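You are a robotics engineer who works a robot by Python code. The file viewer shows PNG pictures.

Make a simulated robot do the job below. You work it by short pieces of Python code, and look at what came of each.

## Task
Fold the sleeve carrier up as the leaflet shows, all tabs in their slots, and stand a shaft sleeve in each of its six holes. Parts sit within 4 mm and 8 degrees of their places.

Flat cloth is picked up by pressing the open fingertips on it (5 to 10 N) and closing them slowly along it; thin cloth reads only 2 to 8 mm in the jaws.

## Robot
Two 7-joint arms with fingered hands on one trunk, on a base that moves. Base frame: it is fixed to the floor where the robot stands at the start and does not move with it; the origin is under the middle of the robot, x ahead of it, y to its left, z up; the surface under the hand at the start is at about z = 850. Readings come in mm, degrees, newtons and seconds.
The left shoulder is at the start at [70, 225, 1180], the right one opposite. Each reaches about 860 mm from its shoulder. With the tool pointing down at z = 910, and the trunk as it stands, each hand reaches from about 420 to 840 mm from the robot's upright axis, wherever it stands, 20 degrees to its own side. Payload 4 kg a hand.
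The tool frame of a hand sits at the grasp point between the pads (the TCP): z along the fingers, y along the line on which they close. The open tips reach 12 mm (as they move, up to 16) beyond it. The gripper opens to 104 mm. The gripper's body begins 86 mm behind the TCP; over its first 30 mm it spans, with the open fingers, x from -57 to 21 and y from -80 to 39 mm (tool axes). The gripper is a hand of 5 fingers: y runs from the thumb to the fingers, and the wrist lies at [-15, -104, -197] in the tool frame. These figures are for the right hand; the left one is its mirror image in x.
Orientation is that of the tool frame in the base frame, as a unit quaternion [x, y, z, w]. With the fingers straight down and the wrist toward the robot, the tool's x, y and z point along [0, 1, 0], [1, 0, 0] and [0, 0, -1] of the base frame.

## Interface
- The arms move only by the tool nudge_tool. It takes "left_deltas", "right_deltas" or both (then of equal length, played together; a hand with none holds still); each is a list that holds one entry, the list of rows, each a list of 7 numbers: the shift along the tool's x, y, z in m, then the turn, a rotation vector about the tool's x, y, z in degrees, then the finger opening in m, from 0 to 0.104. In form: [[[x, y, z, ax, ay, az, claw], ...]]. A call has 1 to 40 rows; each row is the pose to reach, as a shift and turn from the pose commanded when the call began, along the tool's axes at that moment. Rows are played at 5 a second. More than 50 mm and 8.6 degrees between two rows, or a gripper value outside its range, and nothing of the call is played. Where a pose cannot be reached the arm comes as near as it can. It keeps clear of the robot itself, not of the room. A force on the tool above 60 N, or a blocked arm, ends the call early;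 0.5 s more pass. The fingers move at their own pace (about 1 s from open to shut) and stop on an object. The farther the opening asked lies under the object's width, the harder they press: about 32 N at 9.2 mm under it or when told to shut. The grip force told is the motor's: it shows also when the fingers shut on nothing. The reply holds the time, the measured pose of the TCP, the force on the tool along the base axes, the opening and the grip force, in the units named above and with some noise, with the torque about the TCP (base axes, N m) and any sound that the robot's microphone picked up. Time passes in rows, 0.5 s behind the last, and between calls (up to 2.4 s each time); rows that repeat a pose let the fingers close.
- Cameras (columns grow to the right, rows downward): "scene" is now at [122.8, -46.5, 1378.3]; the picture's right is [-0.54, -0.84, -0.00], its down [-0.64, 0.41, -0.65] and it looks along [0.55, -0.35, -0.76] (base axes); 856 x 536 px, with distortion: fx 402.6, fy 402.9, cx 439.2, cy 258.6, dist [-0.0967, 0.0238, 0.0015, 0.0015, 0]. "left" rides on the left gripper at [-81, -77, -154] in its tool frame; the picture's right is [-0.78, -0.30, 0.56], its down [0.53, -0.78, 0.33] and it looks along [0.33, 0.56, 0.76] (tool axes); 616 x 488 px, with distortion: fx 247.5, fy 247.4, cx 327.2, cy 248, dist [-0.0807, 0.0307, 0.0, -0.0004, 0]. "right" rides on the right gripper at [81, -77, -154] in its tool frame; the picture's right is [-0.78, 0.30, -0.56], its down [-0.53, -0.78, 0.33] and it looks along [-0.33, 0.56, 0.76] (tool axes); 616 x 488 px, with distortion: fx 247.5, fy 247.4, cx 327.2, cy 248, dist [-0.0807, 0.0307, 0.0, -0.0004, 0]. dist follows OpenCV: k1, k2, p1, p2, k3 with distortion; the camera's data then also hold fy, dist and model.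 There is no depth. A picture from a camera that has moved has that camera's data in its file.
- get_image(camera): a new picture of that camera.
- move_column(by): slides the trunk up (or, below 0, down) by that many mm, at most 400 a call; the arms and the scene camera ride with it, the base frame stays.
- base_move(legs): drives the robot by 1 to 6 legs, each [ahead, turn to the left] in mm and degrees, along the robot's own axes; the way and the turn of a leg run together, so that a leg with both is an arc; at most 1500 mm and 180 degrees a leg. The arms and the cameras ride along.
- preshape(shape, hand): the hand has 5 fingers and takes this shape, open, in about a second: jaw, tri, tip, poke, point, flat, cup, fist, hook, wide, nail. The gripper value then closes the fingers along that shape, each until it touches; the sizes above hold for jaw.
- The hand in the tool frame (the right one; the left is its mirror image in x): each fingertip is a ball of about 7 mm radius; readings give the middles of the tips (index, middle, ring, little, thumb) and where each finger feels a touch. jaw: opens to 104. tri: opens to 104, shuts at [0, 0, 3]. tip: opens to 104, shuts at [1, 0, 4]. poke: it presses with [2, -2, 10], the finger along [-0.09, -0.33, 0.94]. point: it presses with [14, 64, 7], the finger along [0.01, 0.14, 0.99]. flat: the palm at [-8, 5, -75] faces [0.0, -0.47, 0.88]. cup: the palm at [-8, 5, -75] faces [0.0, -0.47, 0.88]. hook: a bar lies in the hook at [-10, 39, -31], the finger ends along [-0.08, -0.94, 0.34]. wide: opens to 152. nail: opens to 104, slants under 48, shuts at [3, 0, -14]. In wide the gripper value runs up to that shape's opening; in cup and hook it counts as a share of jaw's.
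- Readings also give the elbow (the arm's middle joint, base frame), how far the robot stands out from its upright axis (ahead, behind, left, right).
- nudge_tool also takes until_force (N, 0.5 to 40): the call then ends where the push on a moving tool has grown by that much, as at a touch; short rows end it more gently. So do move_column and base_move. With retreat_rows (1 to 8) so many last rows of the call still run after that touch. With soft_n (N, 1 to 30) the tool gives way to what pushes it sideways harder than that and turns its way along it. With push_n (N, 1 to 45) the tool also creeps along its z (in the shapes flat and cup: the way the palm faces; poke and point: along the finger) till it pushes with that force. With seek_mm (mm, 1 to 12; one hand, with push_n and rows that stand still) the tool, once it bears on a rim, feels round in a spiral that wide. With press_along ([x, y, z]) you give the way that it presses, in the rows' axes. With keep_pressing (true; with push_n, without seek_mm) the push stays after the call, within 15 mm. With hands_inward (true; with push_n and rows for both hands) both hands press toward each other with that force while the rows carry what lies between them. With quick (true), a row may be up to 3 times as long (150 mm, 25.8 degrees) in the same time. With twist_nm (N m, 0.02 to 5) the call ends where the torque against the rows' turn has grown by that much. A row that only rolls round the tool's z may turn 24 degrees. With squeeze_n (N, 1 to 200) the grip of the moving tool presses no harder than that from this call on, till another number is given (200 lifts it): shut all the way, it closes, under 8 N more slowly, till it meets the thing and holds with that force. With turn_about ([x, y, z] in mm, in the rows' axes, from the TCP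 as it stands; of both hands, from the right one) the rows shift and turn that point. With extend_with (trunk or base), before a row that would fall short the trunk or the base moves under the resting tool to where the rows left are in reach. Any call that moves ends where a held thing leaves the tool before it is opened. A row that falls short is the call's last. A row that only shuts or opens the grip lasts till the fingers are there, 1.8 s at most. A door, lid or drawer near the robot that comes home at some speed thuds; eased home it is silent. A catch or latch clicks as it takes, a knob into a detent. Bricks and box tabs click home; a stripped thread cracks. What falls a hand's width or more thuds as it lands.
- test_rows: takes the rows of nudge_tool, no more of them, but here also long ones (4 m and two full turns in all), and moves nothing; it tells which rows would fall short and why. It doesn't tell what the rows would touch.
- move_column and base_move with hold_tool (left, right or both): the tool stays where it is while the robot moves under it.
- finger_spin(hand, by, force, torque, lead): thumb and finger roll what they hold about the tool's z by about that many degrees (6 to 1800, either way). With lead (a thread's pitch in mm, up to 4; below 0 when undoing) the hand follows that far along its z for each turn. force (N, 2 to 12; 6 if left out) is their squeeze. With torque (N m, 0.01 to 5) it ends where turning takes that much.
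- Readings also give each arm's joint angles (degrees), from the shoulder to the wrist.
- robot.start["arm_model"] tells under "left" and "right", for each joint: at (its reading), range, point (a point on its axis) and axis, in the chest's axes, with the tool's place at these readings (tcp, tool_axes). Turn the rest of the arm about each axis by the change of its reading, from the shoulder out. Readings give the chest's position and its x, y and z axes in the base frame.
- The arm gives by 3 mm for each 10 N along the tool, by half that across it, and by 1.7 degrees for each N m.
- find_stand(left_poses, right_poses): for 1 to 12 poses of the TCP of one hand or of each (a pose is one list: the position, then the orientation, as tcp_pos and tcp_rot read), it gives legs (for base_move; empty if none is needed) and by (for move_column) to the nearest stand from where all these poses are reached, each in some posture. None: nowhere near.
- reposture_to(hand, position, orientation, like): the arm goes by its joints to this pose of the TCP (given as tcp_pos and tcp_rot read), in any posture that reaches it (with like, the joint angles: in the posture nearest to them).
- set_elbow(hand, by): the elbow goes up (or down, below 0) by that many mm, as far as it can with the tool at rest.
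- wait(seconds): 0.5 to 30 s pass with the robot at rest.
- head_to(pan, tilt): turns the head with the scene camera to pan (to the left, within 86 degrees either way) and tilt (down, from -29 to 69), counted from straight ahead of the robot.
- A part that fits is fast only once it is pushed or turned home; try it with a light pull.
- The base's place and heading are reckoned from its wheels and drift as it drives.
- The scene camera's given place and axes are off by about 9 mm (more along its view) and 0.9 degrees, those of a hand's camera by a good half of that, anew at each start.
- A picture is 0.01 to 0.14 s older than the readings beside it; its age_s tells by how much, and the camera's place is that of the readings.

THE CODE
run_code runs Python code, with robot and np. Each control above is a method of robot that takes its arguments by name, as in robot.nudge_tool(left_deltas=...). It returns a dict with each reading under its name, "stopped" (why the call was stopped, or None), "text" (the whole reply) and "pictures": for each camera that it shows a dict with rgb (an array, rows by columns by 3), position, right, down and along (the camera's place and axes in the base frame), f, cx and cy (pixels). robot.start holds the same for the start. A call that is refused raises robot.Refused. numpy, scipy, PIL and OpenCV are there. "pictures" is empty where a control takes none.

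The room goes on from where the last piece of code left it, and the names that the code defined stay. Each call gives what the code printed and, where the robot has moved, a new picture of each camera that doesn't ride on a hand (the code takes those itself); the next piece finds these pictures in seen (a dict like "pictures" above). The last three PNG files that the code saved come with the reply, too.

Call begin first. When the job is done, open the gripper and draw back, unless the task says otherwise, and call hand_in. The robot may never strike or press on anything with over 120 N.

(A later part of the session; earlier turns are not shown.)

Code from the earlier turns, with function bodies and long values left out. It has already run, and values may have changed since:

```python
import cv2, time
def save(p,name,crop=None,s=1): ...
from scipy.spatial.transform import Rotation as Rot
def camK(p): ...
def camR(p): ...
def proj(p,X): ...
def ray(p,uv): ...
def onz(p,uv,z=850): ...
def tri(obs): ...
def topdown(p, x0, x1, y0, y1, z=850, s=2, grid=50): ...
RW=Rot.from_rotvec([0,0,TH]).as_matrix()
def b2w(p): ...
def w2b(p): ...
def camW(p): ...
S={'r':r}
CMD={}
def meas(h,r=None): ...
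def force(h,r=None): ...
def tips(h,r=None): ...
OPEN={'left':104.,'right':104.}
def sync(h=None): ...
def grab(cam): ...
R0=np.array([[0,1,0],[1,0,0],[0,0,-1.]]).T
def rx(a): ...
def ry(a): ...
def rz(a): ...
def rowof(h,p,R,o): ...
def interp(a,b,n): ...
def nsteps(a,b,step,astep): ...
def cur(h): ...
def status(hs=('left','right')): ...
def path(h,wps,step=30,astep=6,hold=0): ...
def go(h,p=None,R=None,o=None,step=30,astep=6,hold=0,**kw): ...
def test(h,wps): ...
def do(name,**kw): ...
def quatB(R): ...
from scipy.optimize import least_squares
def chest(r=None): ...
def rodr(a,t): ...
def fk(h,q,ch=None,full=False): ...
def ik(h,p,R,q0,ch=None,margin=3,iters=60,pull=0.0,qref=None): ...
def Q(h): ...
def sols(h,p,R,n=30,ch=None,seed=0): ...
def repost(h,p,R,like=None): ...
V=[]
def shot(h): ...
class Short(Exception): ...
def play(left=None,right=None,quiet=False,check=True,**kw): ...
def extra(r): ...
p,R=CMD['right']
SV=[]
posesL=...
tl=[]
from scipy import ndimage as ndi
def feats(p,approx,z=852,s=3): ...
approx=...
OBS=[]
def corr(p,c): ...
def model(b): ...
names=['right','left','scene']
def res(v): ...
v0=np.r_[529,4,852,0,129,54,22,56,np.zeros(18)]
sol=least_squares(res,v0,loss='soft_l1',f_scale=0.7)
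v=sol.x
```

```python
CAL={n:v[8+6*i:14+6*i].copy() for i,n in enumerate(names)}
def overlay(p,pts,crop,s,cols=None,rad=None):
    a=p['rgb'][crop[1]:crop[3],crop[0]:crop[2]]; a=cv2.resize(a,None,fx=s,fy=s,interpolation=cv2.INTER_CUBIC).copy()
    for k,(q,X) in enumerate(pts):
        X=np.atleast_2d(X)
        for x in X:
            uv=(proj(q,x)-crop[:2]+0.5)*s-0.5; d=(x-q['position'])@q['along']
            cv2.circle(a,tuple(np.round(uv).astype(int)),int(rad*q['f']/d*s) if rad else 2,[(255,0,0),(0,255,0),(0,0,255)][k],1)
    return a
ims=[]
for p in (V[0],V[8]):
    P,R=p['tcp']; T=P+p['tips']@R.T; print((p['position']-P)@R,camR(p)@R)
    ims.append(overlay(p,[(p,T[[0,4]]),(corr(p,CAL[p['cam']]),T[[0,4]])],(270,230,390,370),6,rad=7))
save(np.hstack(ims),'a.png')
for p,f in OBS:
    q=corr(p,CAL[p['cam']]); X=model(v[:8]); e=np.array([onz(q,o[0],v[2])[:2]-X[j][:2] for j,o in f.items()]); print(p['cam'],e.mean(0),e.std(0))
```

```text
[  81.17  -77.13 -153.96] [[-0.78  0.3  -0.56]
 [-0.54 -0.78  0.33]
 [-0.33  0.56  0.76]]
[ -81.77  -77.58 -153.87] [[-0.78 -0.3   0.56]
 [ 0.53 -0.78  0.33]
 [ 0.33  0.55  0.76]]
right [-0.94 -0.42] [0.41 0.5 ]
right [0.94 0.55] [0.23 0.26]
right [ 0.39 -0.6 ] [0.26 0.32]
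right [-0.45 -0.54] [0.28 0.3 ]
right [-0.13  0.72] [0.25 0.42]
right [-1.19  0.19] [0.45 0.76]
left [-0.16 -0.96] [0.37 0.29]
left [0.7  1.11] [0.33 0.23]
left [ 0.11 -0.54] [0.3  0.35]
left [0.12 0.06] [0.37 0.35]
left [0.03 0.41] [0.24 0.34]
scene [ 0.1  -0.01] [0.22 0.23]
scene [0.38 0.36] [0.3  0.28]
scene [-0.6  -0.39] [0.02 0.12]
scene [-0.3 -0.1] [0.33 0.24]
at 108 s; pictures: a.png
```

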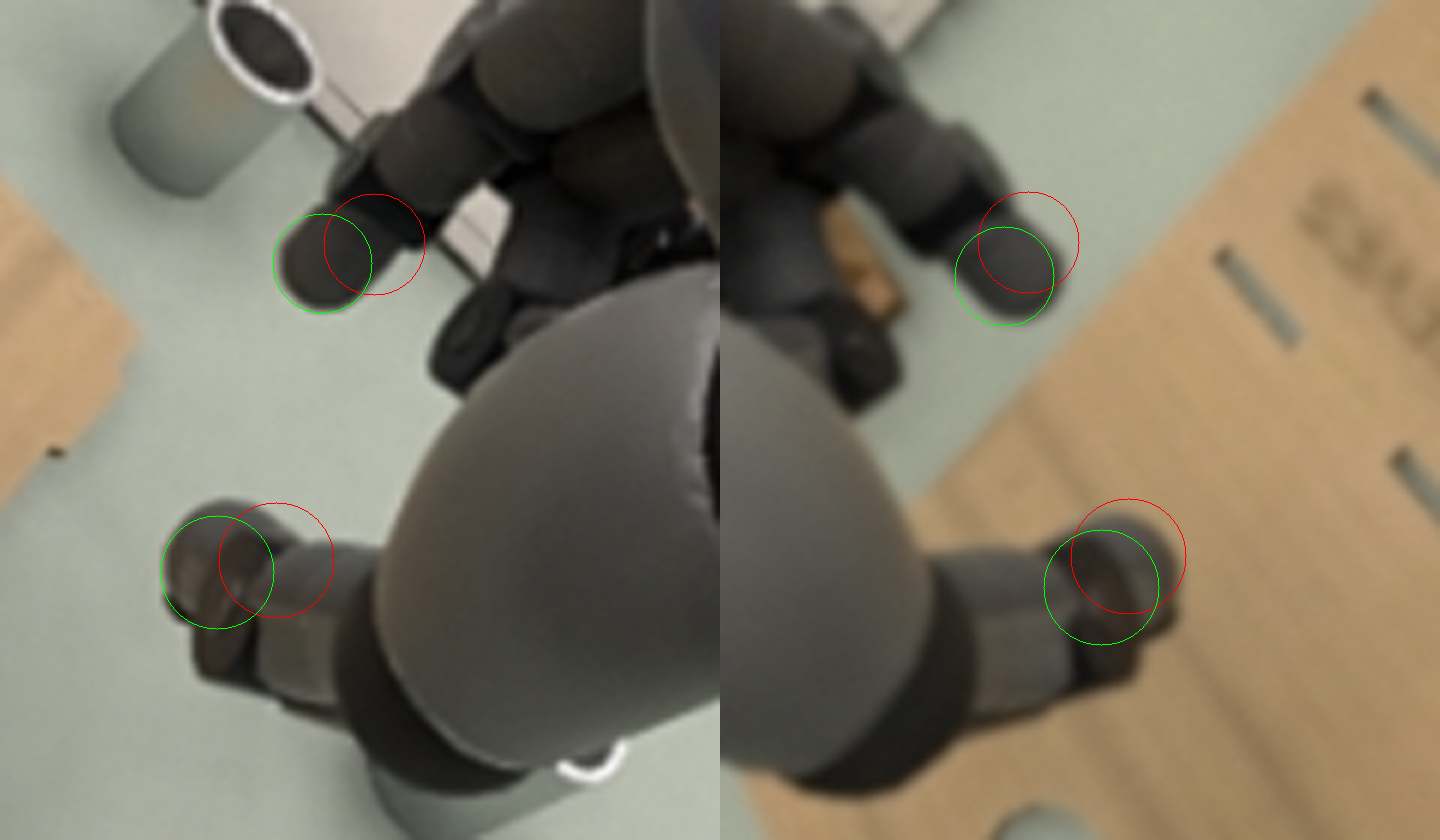

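```python
def touch(h,d,dist,f=2.0,step=2.0,**kw):
    p,R=CMD[h]; d=np.array(d,float); d/=np.linalg.norm(d)
    return play(**{h:path(h,[(p+d*dist,R)],step=step)},until_force=f,**kw)
def meanF(h,t=0.6):
    r=do('wait',seconds=t); return np.array(r[h+'_mean force'])@RW
RL=rz(-45)@R0
go('left',(480,40,960),RL,quiet=True)
do('preshape',shape='poke',hand='left'); OPEN['left']=0; print(S['r']['left_fingertips'],S['r']['left_gripper_width'])
go('left',(420,20,885),RL)
r=touch('left',(0,0,-1),30,f=2.5,step=1.5); print(r['text'])
print(meanF('left'),tips('left')[0])
go('left',(420,20,885),RL,quiet=True)
go('left',(490,4,885),RL,quiet=True)
r=touch('left',(0,0,-1),30,f=2.5,step=1.5)
print(meanF('left'),tips('left')[0])
```

```text
[[-1.5, 5.7, 4.2], [9.4, -3.8, -40.5], [25.2, -6.7, -50.0], [38.8, -8.8, -56.1], [-10.2, 1.5, -38.6]] 0.0
L p [420.3  19.3 884. ] dcmd [ 0.3 -0.7 -1. ] dang 0.3 F [-0.2 -0.4  0.1] w 0.0 g 0.0 q [ 80  38 -93 127  49 -62  53]
   >> left_touch: [[-5.1, 2.9, 11.1], -, -, -, -]
   >> stopped in row 18 (left hand): the force on the tool changed by as much as was asked; the commanded pose now lies on the row's line, as far along as the tool got
STOPPED stopped in row 18 (left hand): the force on the tool changed by as much as was asked; the commanded pose now lies on the row's line, as far along as the tool got
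L p [419.7  19.7 859.7] dcmd [0. 0. 0.] dang 0.0 F [-1.3  0.9  1. ] w 0.0 g 0.1 q [ 77  38 -95 126  45 -61  53]
time: 116.2
left_tcp_pos: [278.1, -290.7, 859.7]
left_tcp_rot: [0.962, 0.273, -0.001, 0.002]
left_contact_force: [-1.1, 1.2, 1.0]
left_ft_torque: [0.03, -0.04, 0.02]
left_gripper_width: 0.0
left_grip_force: 0.1
left_shape: poke
left_fingertips: [[-2.7, 0.2, 2.6], [9.1, -3.9, -46.7], [25.4, -7.1, -55.2], [37.6, -10.1, -61.1], [-5.3, -2.1, -41.3]]
left_touch: [[-5.1, 2.9, 11.1], -, -, -, -]
left_joint angles: [76.7, 37.8, -94.7, 126.1, 44.9, -60.7, 52.9]
left_elbow: [283.3, 113.7, 1088.2]
right_tcp_pos: [295.4, -653.7, 1079.0]
right_tcp_rot: [0.772, 0.611, 0.11, 0.136]
right_contact_force: [0.0, 0.9, -0.3]
right_ft_torque: [-0.02, 0.0, 0.01]
right_gripper_width: 29.3
right_grip_force: 0.0
right_shape: tip
right_fingertips: [[1.3, 22.1, 3.6], [-9.7, -3.8, -46.8], [-24.9, -6.9, -55.9], [-37.2, -8.3, -62.2], [-0.1, -23.2, 3.2]]
right_joint angles: [35.0, 48.0, 1.5, 127.5, 44.4, -95.3, 26.5]
right_elbow: [-34.9, -721.1, 978.4]
left joints allow a turn about the tool's z of: [210.0, -120.0]
trunk travel left (down, up): [-645.0, 295.0]
robot x, y, heading: [-133.9, -214.3, -13.4]
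stands out: [556.0, 270.0, 477.0, 550.0]
chest position: [-138.0, -213.6, 1150.7]
chest axes: [[0.9739, -0.2268, 0.0], [0.2268, 0.9739, 0.0001], [0.0, -0.0001, 1.0]]
head pan, tilt: [-0.1, 48.0]
stopped in row 18 (left hand): the force on the tool changed by as much as was asked; the commanded pose now lies on the row's line, as far along as the tool got
[ 0.06 -0.21 -0.18] [415.81  19.07 856.9 ]
   >> stopped in row 17 (left hand): the force on the tool changed by as much as was asked; the commanded pose now lies on the row's line, as far along as the tool got
STOPPED stopped in row 17 (left hand): the force on the tool changed by as much as was asked; the commanded pose now lies on the row's line, as far along as the tool got
L p [489.9   3.1 862.1] dcmd [0. 0. 0.] dang 0.0 F [-0.   0.2  1.1] w 0.0 g 0.0 q [ 79  32 -93 111  54 -56  43]
   >> left_touch: [[-5.4, 2.4, 11.2], -, -, -, -]
[-0.21  0.5   0.45] [487.55   1.24 859.58]
at 123 s; pictures: scene
```

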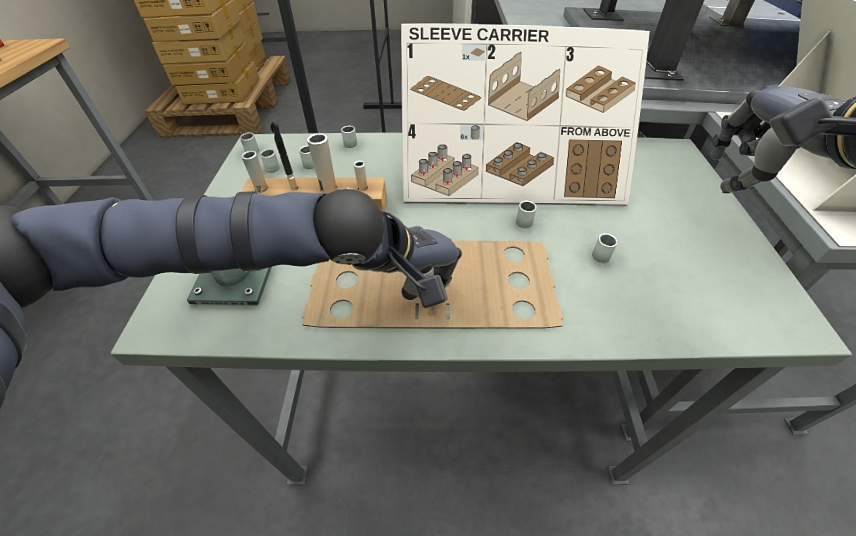

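```python
go('left',(490,4,900),RL,quiet=True); go('left',(430,150,1100),RL,quiet=True)
TIPOBS=[(V[0],np.array([270,230])+(np.array([326,263])+.5)/6-.5),(V[8],np.array([270,230])+(np.array([1017-720,269])+.5)/6-.5)]
def res2(v):
    r=list(res(v)); r.append((v[2]-852.7)*3)
    for p,uv in TIPOBS:
        i=names.index(p['cam']); P,R=p['tcp']; r+=list((proj(corr(p,v[8+6*i:14+6*i]),P+R@p['tips'][0])-uv)*1.5)
    return np.array(r)
sol=least_squares(res2,v,loss='soft_l1',f_scale=1.0); v=sol.x
print(v[:8]); print(v[8:].reshape(3,6)); print(np.sqrt(np.mean(sol.fun**2)),sol.fun[-5:])
CAL={n:v[8+6*i:14+6*i].copy() for i,n in enumerate(names)}
def C(p): return corr(p,CAL[p['cam']])
def see(cam,w=0.5):
    if w: do('wait',seconds=w)
    p=grab(cam); 
    if cam!='scene': p['tcp']=meas(cam); p['tips']=np.array(S['r'][cam+'_fingertips'])
    return C(p)
save(topdown(C(SV[0]),350,1000,-450,450,z=850,s=1.5),'a.png')
# blank-aligned close view
def rect(p,O,ex,ey,a0,a1,b0,b1,s=4,grid=10):
    A=a0+np.arange(int((a1-a0)*s))/s; B=b1-np.arange(int((b1-b0)*s))/s
    BB,AA=np.meshgrid(B,A,indexing='ij')
    uv=proj(p,np.asarray(O,float)+AA[...,None]*np.asarray(ex,float)+BB[...,None]*np.asarray(ey,float)).astype(np.float32)
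    im=cv2.remap(p['rgb'],uv[...,0],uv[...,1],cv2.INTER_CUBIC).copy()
    if grid:
        for a in range(int(np.ceil(a0/grid)*grid),int(a1),grid):
            c=int((a-a0)*s); cv2.line(im,(c,0),(c,8),(255,0,0),1)
            if a%(2*grid)==0: cv2.putText(im,str(a),(c-10,20),0,0.4,(255,0,0),1)
            for b in range(int(np.ceil(b0/grid)*grid),int(b1),grid): cv2.circle(im,(c,int((b1-b)*s)),1,(255,0,0),-1)
        for b in range(int(np.ceil(b0/grid)*grid),int(b1),grid):
            r_=int((b1-b)*s); cv2.line(im,(0,r_),(8,r_),(255,0,0),1)
            if b%(2*grid)==0: cv2.putText(im,str(b),(10,r_+4),0,0.4,(255,0,0),1)
    return im
Rb=rz(v[3])
save(rect(C(V[0]),v[:3],-Rb[:,1],Rb[:,0],-40,200,-100,100,s=5),'b.png')
```

```text
[530.92   5.18 852.93   1.01 131.96  55.05  22.32  58.16]
[[ 6.18 -4.75 -4.88 -0.43  0.13 -0.52]
 [ 4.14 -2.66 -2.74  0.42 -0.32  0.49]
 [ 5.72  6.39 15.29  0.11 -0.09 -0.92]]
0.5106418130554797 [ 0.68 -0.37  0.05 -2.37  0.42]
at 126 s; pictures: scene, a.png, b.png
```

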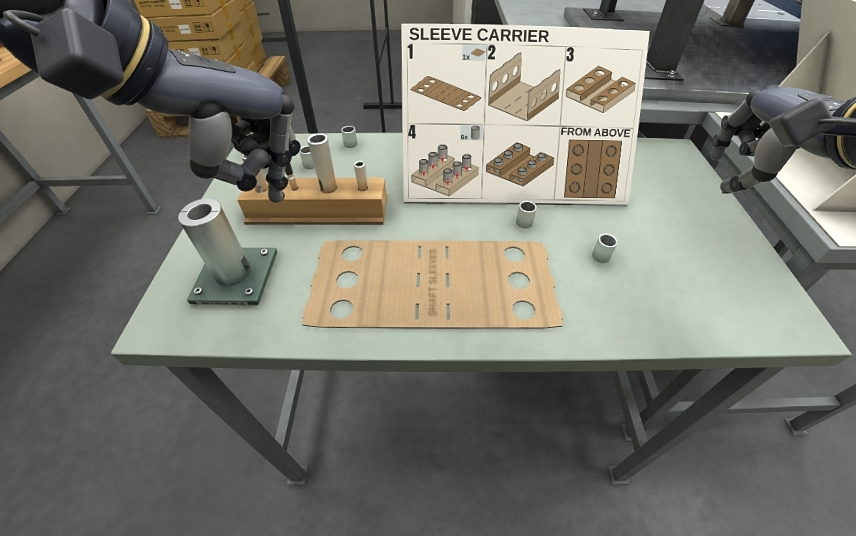

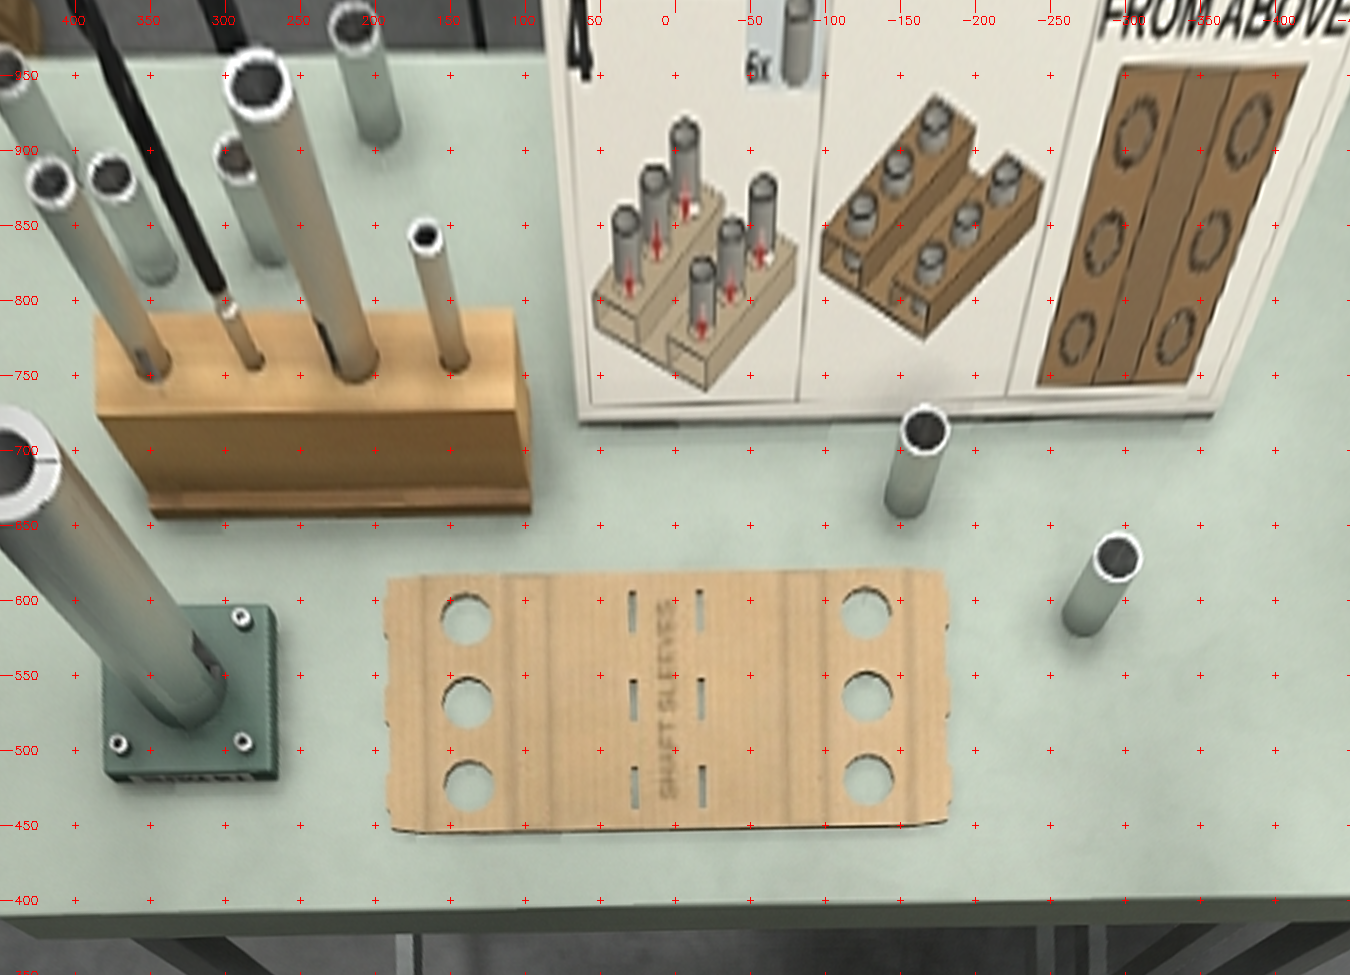

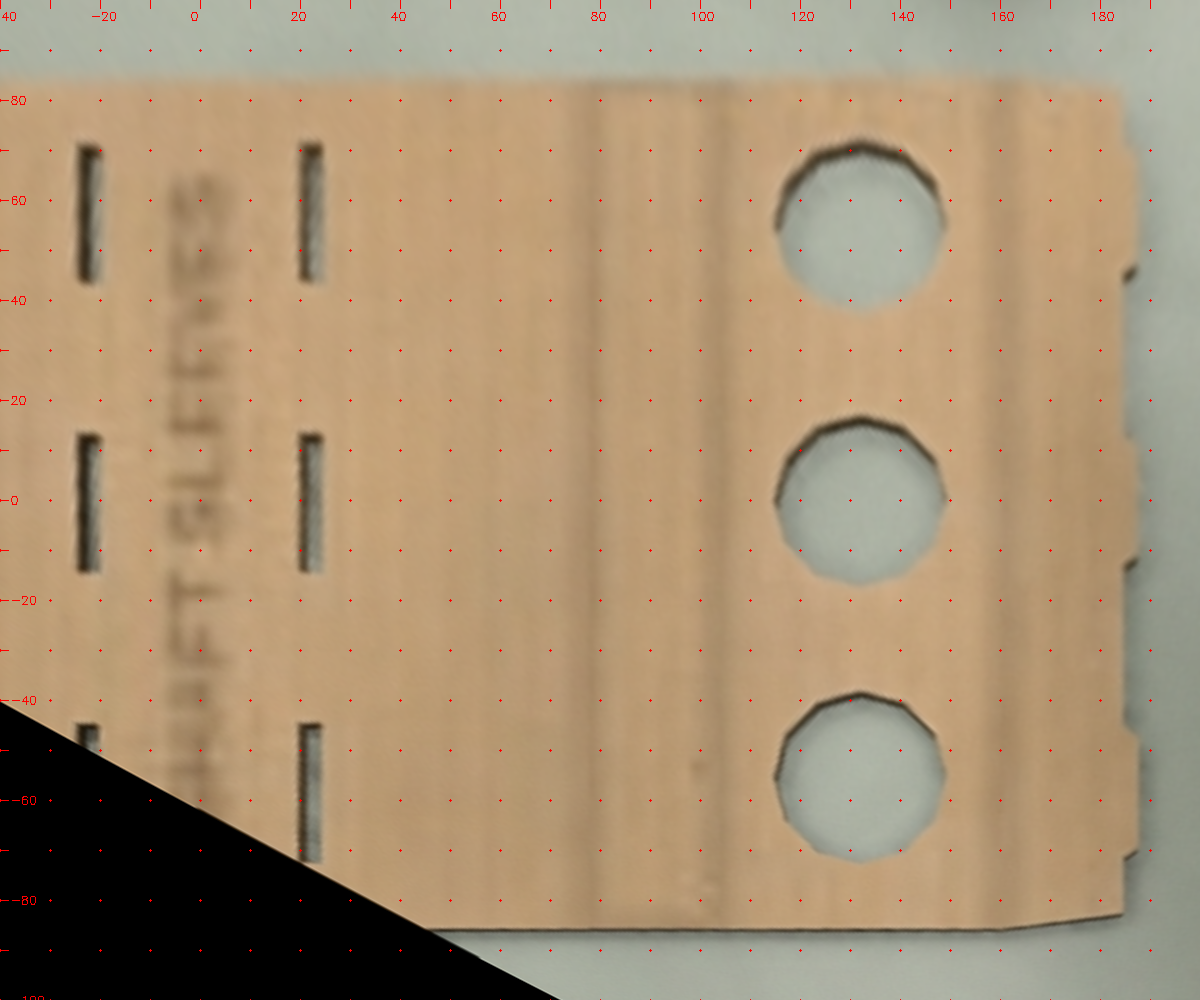

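```python
U1,LA,LB,LC=78.,25.5,57.,24.5
def chain(t1,t2,t3,g=12.):
    a=np.radians(np.cumsum([t1,t2,t3])); d=np.c_[np.cos(a),np.sin(a)]
    c1=np.array([U1,0.]); c2=c1+LA*d[0]; c3=c2+LB*d[1]
    return np.array([c1,c2,c3,c3+LC*d[2],c3+(LC+3)*d[2],c3+g*d[2]]),t1+t2+t3
BL=dict(c=np.array([449,5,851.4]),yaw=1.0)
def bpt(side,u,vv,z):  # side=-1 right wing, +1 left wing
    return BL['c']+rz(BL['yaw'])@np.array([vv,side*u,z])
def pinchR(side,phi,tilt=0,flip=False):
    a=np.radians(phi); n_out=np.array([0,side*np.sin(a),-np.cos(a)])  # outside normal
    y=-n_out if flip else n_out; z=np.array([1.,0,0]); R=np.c_[np.cross(y,z),y,z]
    return rz(BL['yaw'])@R@ry(tilt)
def pinchpose(side,th,g=12,vv=-73,tilt=0):
    P,phi=chain(*th,g); return bpt(side,P[5,0],vv,P[5,1]),pinchR(side,phi,tilt)
seq=[(t,0,0) for t in range(0,91,10)]+[(90,0,t) for t in range(10,91,10)]+[(90,t,90) for t in range(10,101,10)]
for D in (150,250,330):
  for cz in (1050,1180):
    ch=(np.array([-D,0,cz*1.]),np.eye(3))
    p0,R_=pinchpose(-1,seq[0]); 
    for q0 in sols('right',p0,R_,n=14,ch=ch):
        q=q0; qs=[]; ok=True
        for th in seq:
            p_,R_=pinchpose(-1,th); q,e,a=ik('right',p_,R_,q,ch,pull=0.1); qs.append(q)
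            if e>1 or a>1: ok=False;break
        if ok: print(D,cz,qs[0].round(),qs[9].round(),qs[18].round(),qs[-1].round(),np.abs(np.diff(qs,axis=0)).max().round())
```

```text
150 1050 [  4. -20.  -5. 134. -16. -85. 169.] [ 14. -10. -45. 115. -82. -86. 138.] [ 19.  24. -56. 117. -94. -58.  94.] [ 42.  40. -73. 127. -20. -43. -26.] 15.0
150 1180 [-10. -20.  -1. 121. -10. -57. 167.] [  5.  -4. -45. 101. -86. -82. 162.] [  19.   24.  -66.   96. -106.  -72.  115.] [ 26.  36. -70. 109. -51. -29.  -8.] 22.0
250 1050 [ 19. -20.   2. 115. -15. -80. 169.] [ 28. -10. -38.  97. -73. -82. 145.] [ 33.  21. -56.  99. -89. -57. 104.] [ 58.  37. -81. 108. -19. -32. -14.] 16.0
250 1180 [  8. -20.   5. 103. -11. -56. 168.] [ 20.  -7. -39.  84. -80. -77. 166.] [  32.   19.  -67.   78. -100.  -70.  124.] [ 40.  30. -74.  92. -53. -22.   5.] 23.0
330 1050 [ 31. -20.   8.  96. -15. -72. 169.] [ 39. -11. -34.  79. -68. -78. 153.] [ 44.  18. -60.  81. -88. -56. 115.] [ 68.  31. -88.  90. -25. -22.   1.] 19.0
at 126 s; pictures: none, as the robot has not moved
```

```python
do('preshape',shape='tip',hand='left'); OPEN['left']=104
RL=rz(-55)@R0
go('left',(531,5,960),RL,o=80,quiet=True)
go('left',(531,5,875),RL); print(tips('left')[[0,4]])
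r=touch('left',(0,0,-1),20,f=3,step=1.5)
p,R=CMD['left']
r=play(left=[(p,RL,80)]*4,push_n=6); print(tips('left')[[0,4]])
p,R=CMD['left']
r=play(left=path('left',[(p+[-40,0,0],RL)],step=4),push_n=6)
s=see('scene'); save(topdown(s,350,700,-250,250,z=852.9,s=2),'a.png')
```

```text
L p [531.8   5.5 876.3] dcmd [0.8 0.5 1.3] dang 0.2 F [-0.6 -0.5 -0.6] w 78.8 g 0.1 q [ 81  32 -91 100  70 -50  18]
[[558.3  -32.36 872.71]
 [504.72  45.73 874.2 ]]
   >> left_touch: [[-3.0, 52.5, 10.5], -, -, -, -]
   >> stopped in row 12 (left hand): the force on the tool changed by as much as was asked; the commanded pose now lies on the row's line, as far along as the tool got
STOPPED stopped in row 12 (left hand): the force on the tool changed by as much as was asked; the commanded pose now lies on the row's line, as far along as the tool got
L p [530.7   4.8 863.1] dcmd [0. 0. 0.] dang 0.0 F [-0.1 -0.2  1.5] w 79.5 g 0.1 q [ 80  32 -91 100  69 -49  18]
   >> left_touch: [[-2.0, 52.8, 9.9], -, -, -, [-4.1, -54.0, 10.3]]
L p [531.2   3.8 863.4] dcmd [0. 0. 0.] dang 0.0 F [0.3 0.4 5.9] w 76.3 g 0.0 q [ 79  31 -91 100  69 -49  18]
[[558.69 -34.81 860.82]
 [503.46  43.72 861.08]]
   >> left_touch: [[-2.5, 46.6, 11.9], -, -, -, [-1.3, -48.8, 10.8]]
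L p [491.8   6.7 864.8] dcmd [0. 0. 0.] dang 0.0 F [1.1 1.2 6.1] w 74.2 g 2.7 q [ 78  34 -91 109  63 -52  26]
   >> left_touch: [[-2.3, 48.5, 11.9], -, -, -, [-2.5, -49.6, 11.5]]
at 138 s; pictures: scene, a.png
```

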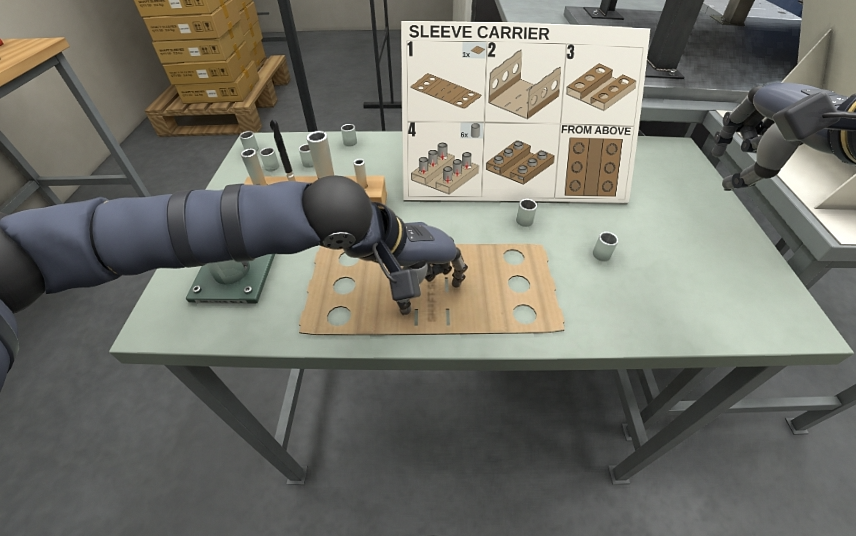

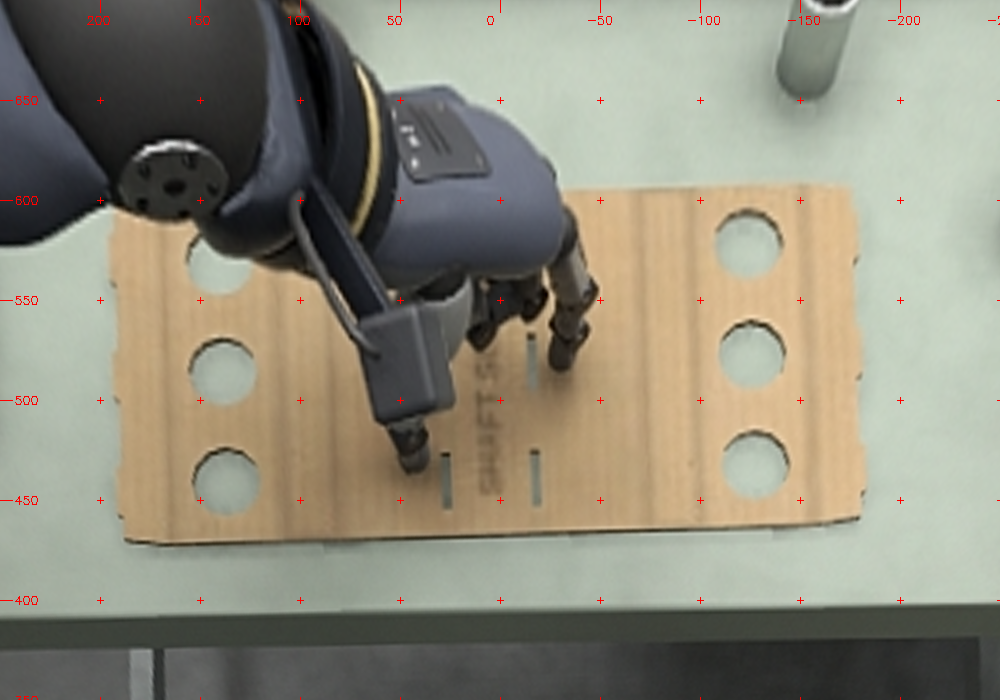

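```python
p,R=CMD['left']
go('left',p+[0,0,40],RL,quiet=True); go('left',(480,150,980),rz(-40)@R0,quiet=True)
do('preshape',shape='poke',hand='left'); OPEN['left']=0
RR=rz(40)@R0; RL=rz(-40)@R0
go('right',(480,-150,980),RR,quiet=True)
do('preshape',shape='poke',hand='right'); OPEN['right']=0
play(left=[cur('left')]*3,right=[cur('right')]*3)
print(S['r']['left_fingertips'],S['r']['right_fingertips'])
GEO=v[4:8].copy()
def fitblank(ps,c0,use=None,z=852.9):
    X0=model(np.r_[c0[0],c0[1],z,c0[2],GEO]); obs=[]
    for p in ps:
        f=feats(p,X0[:,:2],z=z)
        obs+=[(j,o[1]) for j,o in f.items() if use is None or j in use]
    s=least_squares(lambda c:np.concatenate([model(np.r_[c[0],c[1],z,c[2],GEO])[j,:2]-xy for j,xy in obs]),c0,loss='soft_l1')
    print('blank',s.x,'n',len(obs),'rms %.2f'%np.sqrt(np.mean(s.fun**2))); return s.x
pl=see('left'); pr=see('right'); s=see('scene')
for ps_ in([pl],[pr],[s],[pl,pr]): c=fitblank(ps_,[518,5,1.5])
```

```text
L p [478.1 147.8 977.7] dcmd [-1.9 -2.2 -2.3] dang 0.7 F [-0.  -0.4 -1. ] w 0.0 g 0.1 q [ 90  58 -84 123  77 -62  28]
R p [ 480.6 -149.8  979.8] dcmd [ 0.6  0.2 -0.2] dang 0.4 F [-0.7 -0.2  0. ] w 0.1 g 0.0 q [  44   34  -24  123   59 -100   12]
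[[-1.9, 1.1, 3.0], [8.9, -3.6, -47.1], [24.4, -7.5, -54.9], [37.9, -9.7, -60.9], [-5.4, -2.7, -41.0]] [[2.2, 0.1, 2.8], [-9.2, -4.3, -46.5], [-25.1, -6.5, -55.1], [-36.6, -8.8, -60.4], [6.3, -2.7, -41.3]]
blank [518.05   7.06   1.88] n 11 rms 0.36
blank [518.4    7.16   1.97] n 11 rms 0.35
blank [518.45   6.55   1.79] n 12 rms 0.20
blank [518.21   7.11   1.91] n 22 rms 0.38
at 148 s; pictures: scene
```

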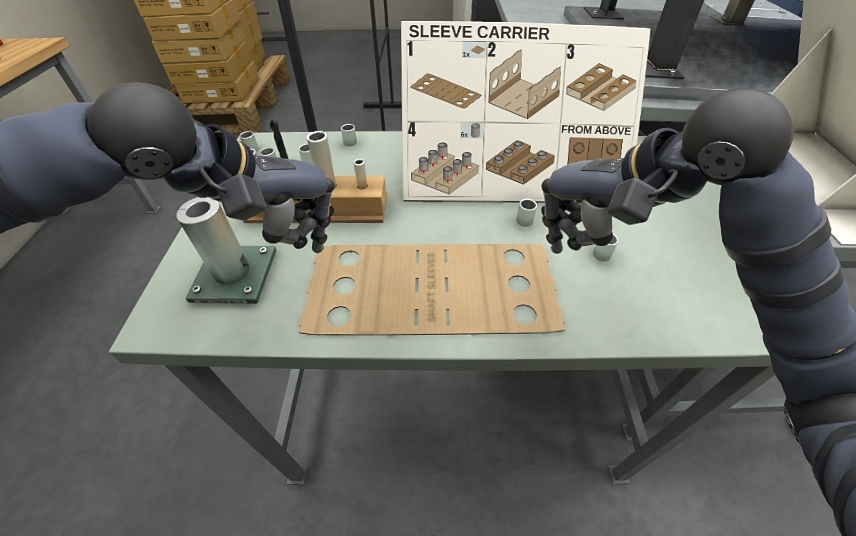

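```python
do('set_elbow',hand='right',by=110)
print('fixture top',tri([(s,(201,210)),(C(V[6]),(313,413))]))
X=model(np.r_[c[0],c[1],852.9,c[2],GEO]); HL,HR=X[1],X[4]
def tipto(h,pt,R,k=0): return np.asarray(pt,float)-R@np.array(S['r'][h+'_fingertips'][k])
def both(pl_,Rl,pr_,Rr,step=30,astep=6,ol=None,orr=None,hold=0,**kw):
    a=cur('left');b=cur('right')
    A=(np.asarray(pl_,float),Rl,a[2] if ol is None else ol);B=(np.asarray(pr_,float),Rr,b[2] if orr is None else orr)
    n=max(nsteps(a,A,step,astep),nsteps(b,B,step,astep))
    return play(left=interp(a,A,n)+[A]*hold,right=interp(b,B,n)+[B]*hold,**kw)
both(tipto('left',np.r_[HL[:2],875],RL),RL,tipto('right',np.r_[HR[:2],875],RR),RR,hold=1)
for h in('left','right'):
    touch(h,(0,0,-1),22,f=2,step=1.5); print(tips(h)[0])
print(HL,HR)
```

```text
fixture top (array([530.04, 313.52, 987.41]), [array([-0.5,  0.1]), array([ 0. , -0.6])])
L p [512.4 139.9 875.1] dcmd [-1.8 -1.3 -2.9] dang 0.3 F [0.8 0.1 1. ] w 0.0 g 0.1 q [ 79  53 -90 114  65 -51  28]
R p [ 524.2 -124.7  878.6] dcmd [1.7 2.2 1. ] dang 0.4 F [0.7 0.6 0.3] w 0.1 g 0.1 q [ 56  46 -60 112  59 -66  19]
   >> left_touch: [[-4.6, 4.0, 11.6], -, -, -, -]
   >> stopped in row 11 (left hand): the force on the tool changed by as much as was asked; the commanded pose now lies on the row's line, as far along as the tool got
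STOPPED stopped in row 11 (left hand): the force on the tool changed by as much as was asked; the commanded pose now lies on the row's line, as far along as the tool got
L p [513.6 138.7 860.5] dcmd [0. 0. 0.] dang 0.0 F [0.7 1.1 0.8] w 0.0 g 0.0 q [ 78  53 -90 113  63 -50  28]
[513.2  136.58 857.51]
   >> left_touch: [[-4.9, 3.5, 10.4], -, -, -, -]
   >> right_touch: [[4.6, 4.0, 11.4], -, -, -, -]
   >> stopped in row 14 (right hand): the force on the tool changed by as much as was asked; the commanded pose now lies on the row's line, as far along as the tool got
STOPPED stopped in row 14 (right hand): the force on the tool changed by as much as was asked; the commanded pose now lies on the row's line, as far along as the tool got
R p [ 524.3 -126.1  860.9] dcmd [0. 0. 0.] dang 0.0 F [-0.3  0.   1.4] w 0.1 g 0.1 q [ 54  46 -61 111  57 -64  19]
[ 523.86 -122.98  857.51]
[513.82 138.99 852.9 ] [ 522.6  -124.77  852.9 ]
at 157 s; pictures: scene
```

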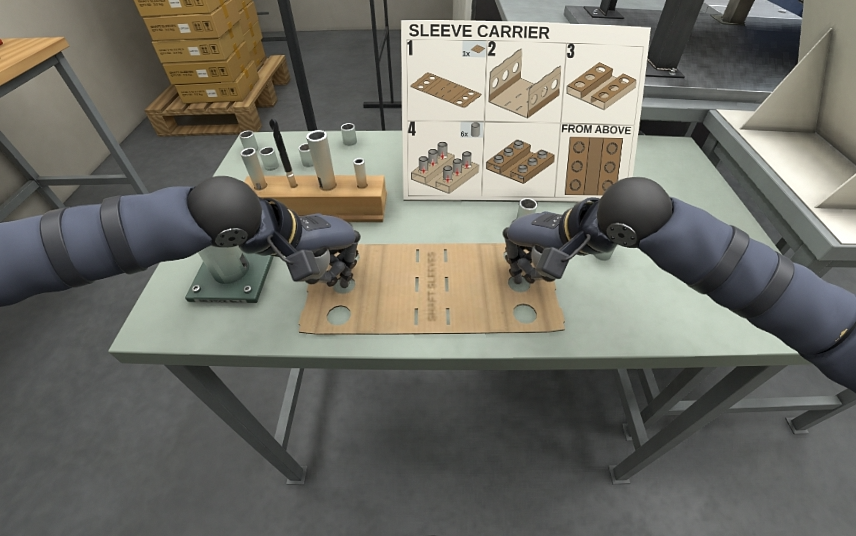

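```python
tl_,tr_=tips('left')[0],tips('right')[0]
pL=CMD['left'][0]+np.r_[np.array([435,137])-tl_[:2],0.0]; pR=CMD['right'][0]+np.r_[np.array([438.5,-127])-tr_[:2],0.0]
both(pL,RL,pR,RR,step=4,hold=1,until_force=8)
print(tips('left')[0],tips('right')[0])
both(CMD['left'][0]+[5,0,0],RL,CMD['right'][0]+[5,0,0],RR,step=4,quiet=True)
both(CMD['left'][0]+[0,0,30],RL,CMD['right'][0]+[0,0,30],RR,step=10,quiet=True)
both((460,160,1000),RL,(460,-160,1000),RR,quiet=True)
pl=see('left'); pr=see('right'); s=see('scene')
for ps_ in([pl],[pr],[s],[pl,pr]): c=fitblank(ps_,[450,5,1.])
save(topdown(s,300,700,-250,250,z=852.9,s=2),'a.png')
```

```text
>> right_touch: [[3.6, 0.9, 9.4], -, -, -, -]
L p [435.6 138.4 861.7] dcmd [-0.1 -0.7  1.2] dang 0.2 F [-0.  -1.6  0.3] w 0.0 g 0.0 q [ 74  60 -90 130  53 -54  38]
R p [ 439.  -129.9  861.5] dcmd [-0.   0.2  0.6] dang 0.6 F [ 0.  -1.3  2.9] w 0.1 g 0.1 q [ 48  54 -60 129  51 -66  29]
[434.61 135.07 858.81] [ 437.42 -129.09  858.1 ]
blank [451.8    3.14   1.89] n 12 rms 0.22
blank [452.08   5.21   1.98] n 12 rms 0.24
blank [451.56   4.54   1.8 ] n 12 rms 0.20
blank [451.95   4.15   1.94] n 24 rms 0.77
at 167 s; pictures: scene, a.png
```

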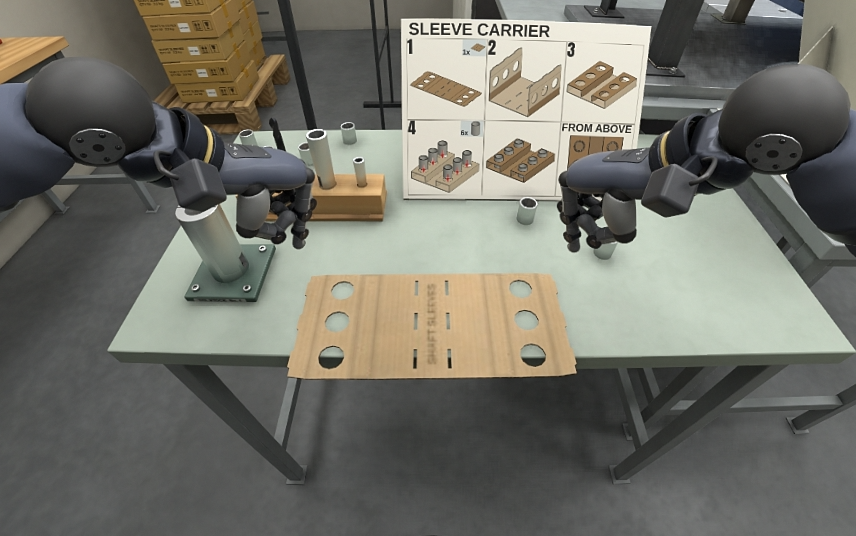

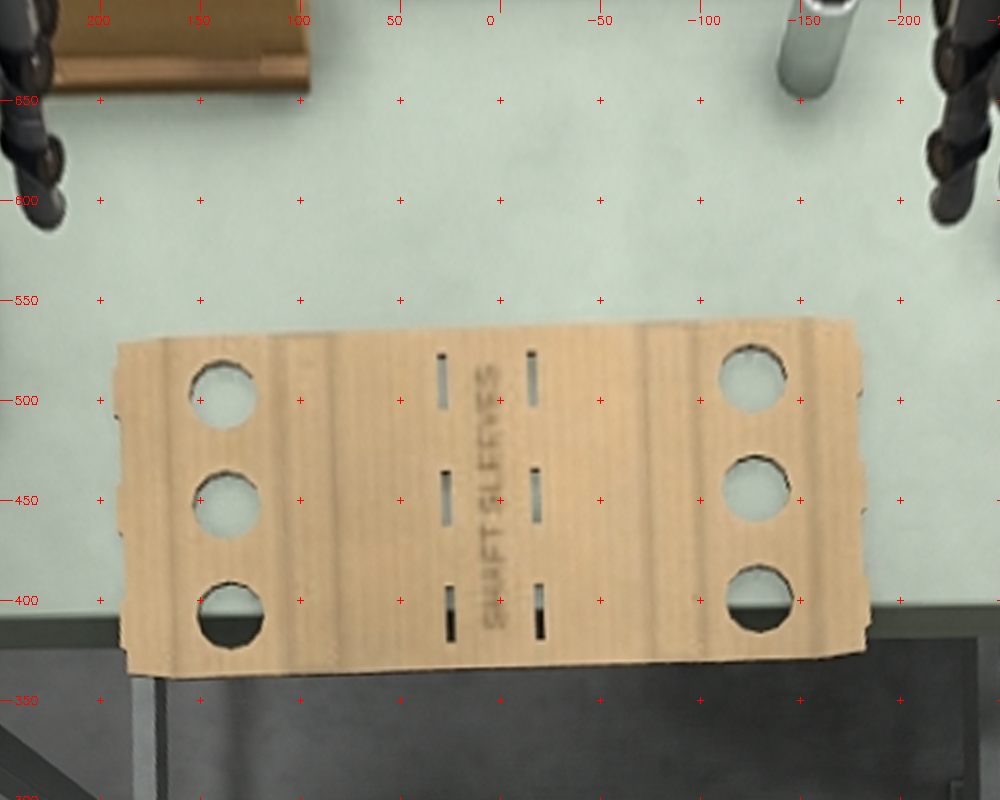

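```python
do('base_move',legs=[[-250,0]]); sync(); status()
print(chest())
do('head_to',pan=0,tilt=36)
for h in('left','right'): do('preshape',shape='point',hand=h); OPEN[h]=0
s=see('scene'); c=fitblank([s],[451.6,4.5,1.8])
BL=dict(c=np.r_[c[:2],851.6],yaw=c[2])
print(S['r']['left_fingertips'],S['r']['right_fingertips'])
def frameZY(z,y):
    z=np.array(z,float); z/=np.linalg.norm(z); y=np.array(y,float); y-=z*(y@z); y/=np.linalg.norm(y); return np.c_[np.cross(y,z),y,z]
for nm,R_ in dict(right=frameZY((1,0.15,0),(0,-1,0)),upright=frameZY((1,0.15,0),(0,-1,1)),up=frameZY((1,0.15,0),(0,0,1)),upleft=frameZY((1,0.1,0),(0,1,1)),left=frameZY((1,0,0),(0,1,0))).items():
    p_=tipto('right',bpt(-1,153,-73,-12),R_)
    print(nm,[(q.round(),fk('right',q,full=True)[2][3].round()) for q in sols('right',p_,R_,n=8)][:3])
```

```text
L p [ 211.9  159.8 1001.4] dcmd [0. 0. 0.] dang 0.0 F [-0.4 -0.3 -0.3] w 0.0 g 0.0 q [ 91  62 -80 126  81 -65  27]
R p [ 212.7 -159.3 1000.9] dcmd [0. 0. 0.] dang 0.0 F [-0.2 -0.4  0.6] w 0.1 g 0.0 q [ 67  56 -50 126  75 -80  24]
(array([-248.41,   -0.23, 1140.9 ]), array([[ 1., -0., -0.],
       [ 0.,  1., -0.],
       [ 0.,  0.,  1.]]))
blank [454.98   5.9    1.93] n 10 rms 0.33
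[[-14.6, 62.8, 0.0], [10.2, -7.7, -57.5], [24.7, -9.4, -62.7], [37.0, -10.5, -66.6], [-17.1, 30.6, -27.4]] [[13.8, 59.7, 2.2], [-9.7, -6.5, -56.6], [-25.3, -9.5, -63.1], [-36.7, -9.3, -66.8], [18.2, 31.1, -26.8]]
right [(array([  52.,   14.,  -99.,   79.,  -29., -103., -157.]), array([  78., -286.,  940.]))]
upright [(array([  11.,  -10.,  -10.,   58., -150.,  -56., -169.]), array([ -99., -163.,  825.])), (array([ 11.,  -8., -14.,  58.,  35.,  57.,   9.]), array([ -96., -174.,  824.])), (array([ 10., -19.,   6.,  58.,   7.,  53.,  22.]), array([-103., -120.,  836.]))]
up [(array([  18.,  -16.,   33.,   51.,  134.,  -70., -158.]), array([ -62., -146.,  841.])), (array([ 15.,  -8.,  13.,  51., -24.,  64.,  14.]), array([ -75., -185.,  829.])), (array([ 15.,   4., -13.,  51.,   8.,  62.,  -0.]), array([ -75., -245.,  827.]))]
upleft [(array([  17.,  -11.,   35.,   67.,  105.,  -71., -167.]), array([ -66., -176.,  833.])), (array([ 11.,   7.,   5.,  67., -41.,  54.,   1.]), array([ -96., -266.,  823.])), (array([ 15.,  -7.,  27.,  67., -68.,  66.,  11.]), array([ -76., -195.,  827.]))]
left [(array([   7.,   11.,    4.,   95.,   87.,  -42., -161.]), array([-119., -292.,  822.])), (array([  9.,  32., -17.,  95., -68.,  21.,  12.]), array([-113., -393.,  863.])), (array([  8.,   4.,  12.,  95., -99.,  50.,  17.]), array([-112., -251.,  817.]))]
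at 174 s; pictures: scene
```

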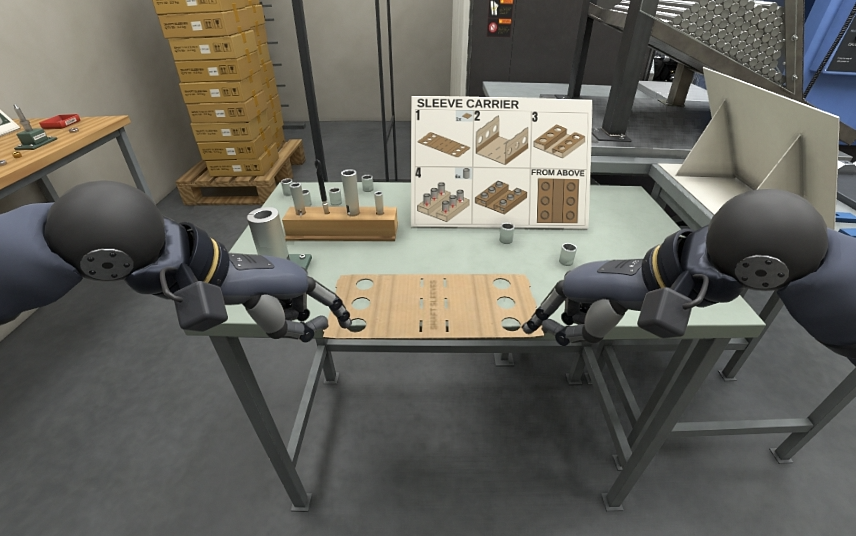

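```python
def tpath(h,wps,step=60,astep=20):
    P=path(h,wps,step,astep); 
    if len(P)>40: P=path(h,wps,step*2,astep*2)
    return test(h,P).split('\n')[0]
def rodpt(side,t,u=153,vv=-73,off=8.3):
    a=np.radians(t); L=u-U1
    return bpt(side,U1+L*np.cos(a)+off*np.sin(a),vv,L*np.sin(a)-off*np.cos(a))
for nm,y_ in dict(right=(0,-1,0),upright=(0,-1,1),up=(0,0,1),upleft=(0,1,1),left=(0,1,0)).items():
    R_=frameZY((1,0.1,0),y_)
    w=[(tipto('right',rodpt(-1,0)+[-80,0,-10],R_),R_)]+[(tipto('right',rodpt(-1,t),R_),R_) for t in(0,45,90,110)]
    print(nm,tpath('right',w))
w=[pinchpose(-1,th) for th in [(90,0,0),(90,0,45),(90,0,90),(90,45,90),(90,100,90)]]
print('roll',tpath('right',[((280,-200,950),frameZY((1,0,0),(0,0,1)))]+w))
RH=rz(-55)@R0
print('hold',tpath('left',[(tipto('left',bpt(-1,20,0,8),RH),RH)]))
```

```text
right right hand would fall short: row 8, 9, 10, 11 (row 8: joint 7 at its end (1 is at the shoulder); short by 7.0 mm and 3.0 degrees; another posture of the arm reaches the last pose; with extend_with the robot looks for a place from which the rows are in reach)
upright right hand would fall short: row 8 (row 8: joint 7 at its end (1 is at the shoulder); short by 5.0 mm and 0.0 degrees; another posture of the arm reaches the last pose; with extend_with the robot looks for a place from which the rows are in reach)
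up every row is in reach
upleft every row is in reach
left every row is in reach
roll every row is in reach
hold every row is in reach
at 174 s; pictures: scene
```

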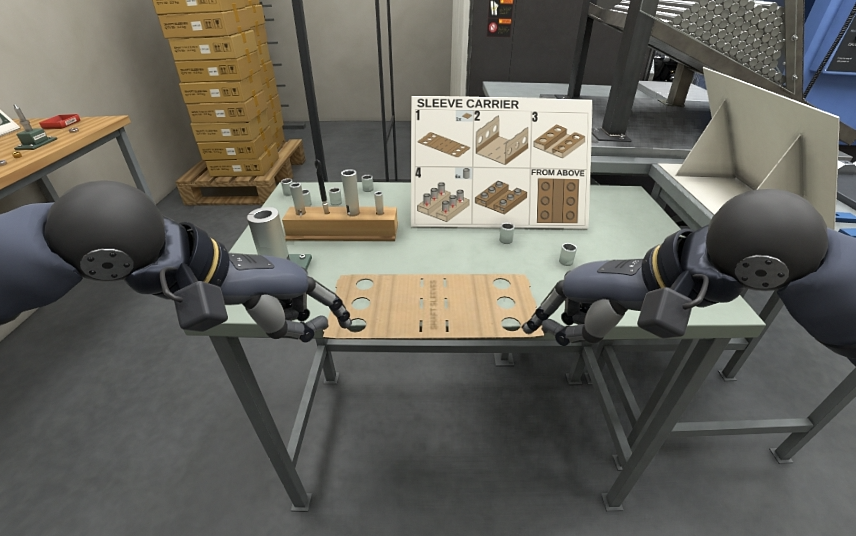

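```python
go('left',tipto('left',bpt(-1,-60,10,90),RH),RH,quiet=True)
go('right',(400,-200,980),rz(35)@R0,quiet=True)
pl=see('left'); pr=see('right')
for ps_ in([pl],[pr],[pl,pr]): c=fitblank(ps_,[455,5.9,1.9])
BL=dict(c=np.r_[c[:2],851.6],yaw=c[2])
save(topdown(pr,330,600,-250,200,z=850,s=2.5,grid=20),'a.png')
RROD=frameZY((1,0.1,0),(0,1,1))
go('right',(280,-220,950),frameZY((1,0.1,-1),(1,1,1)),quiet=True)
go('right',tipto('right',rodpt(-1,0)+[-45,0,-8],RROD),RROD); print(tips('right')[0])
go('left',tipto('left',bpt(-1,5,0,25),RH),RH,quiet=True)
touch('left',(0,0,-1),25,f=3,step=1.5); print(tips('left')[0])
```

```text
blank [454.9    4.32   2.14] n 11 rms 0.34
blank [453.02   4.67   2.26] n 12 rms 0.72
blank [453.97   4.48   2.2 ] n 23 rms 0.88
R p [ 345.5 -203.6  802.3] dcmd [ 0.7 -0.5 -0.4] dang 0.1 F [ 0.3 -0.3  0.3] w 0.1 g 0.0 q [  3  10   2  76 -35  52  -1]
[ 342.53 -151.78  834.98]
   >> left_touch: [[-14.3, 63.2, 6.2], -, -, -, -]
   >> stopped in row 15 (left hand): the force on the tool changed by as much as was asked; the commanded pose now lies on the row's line, as far along as the tool got
STOPPED stopped in row 15 (left hand): the force on the tool changed by as much as was asked; the commanded pose now lies on the row's line, as far along as the tool got
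L p [430.6  58.4 858.3] dcmd [0. 0. 0.] dang 0.0 F [0.2 0.9 2.5] w 0.1 g 0.0 q [ 77  22 -82  61  91 -52 -21]
[455.07  -1.29 858.95]
at 188 s; pictures: scene, a.png
```

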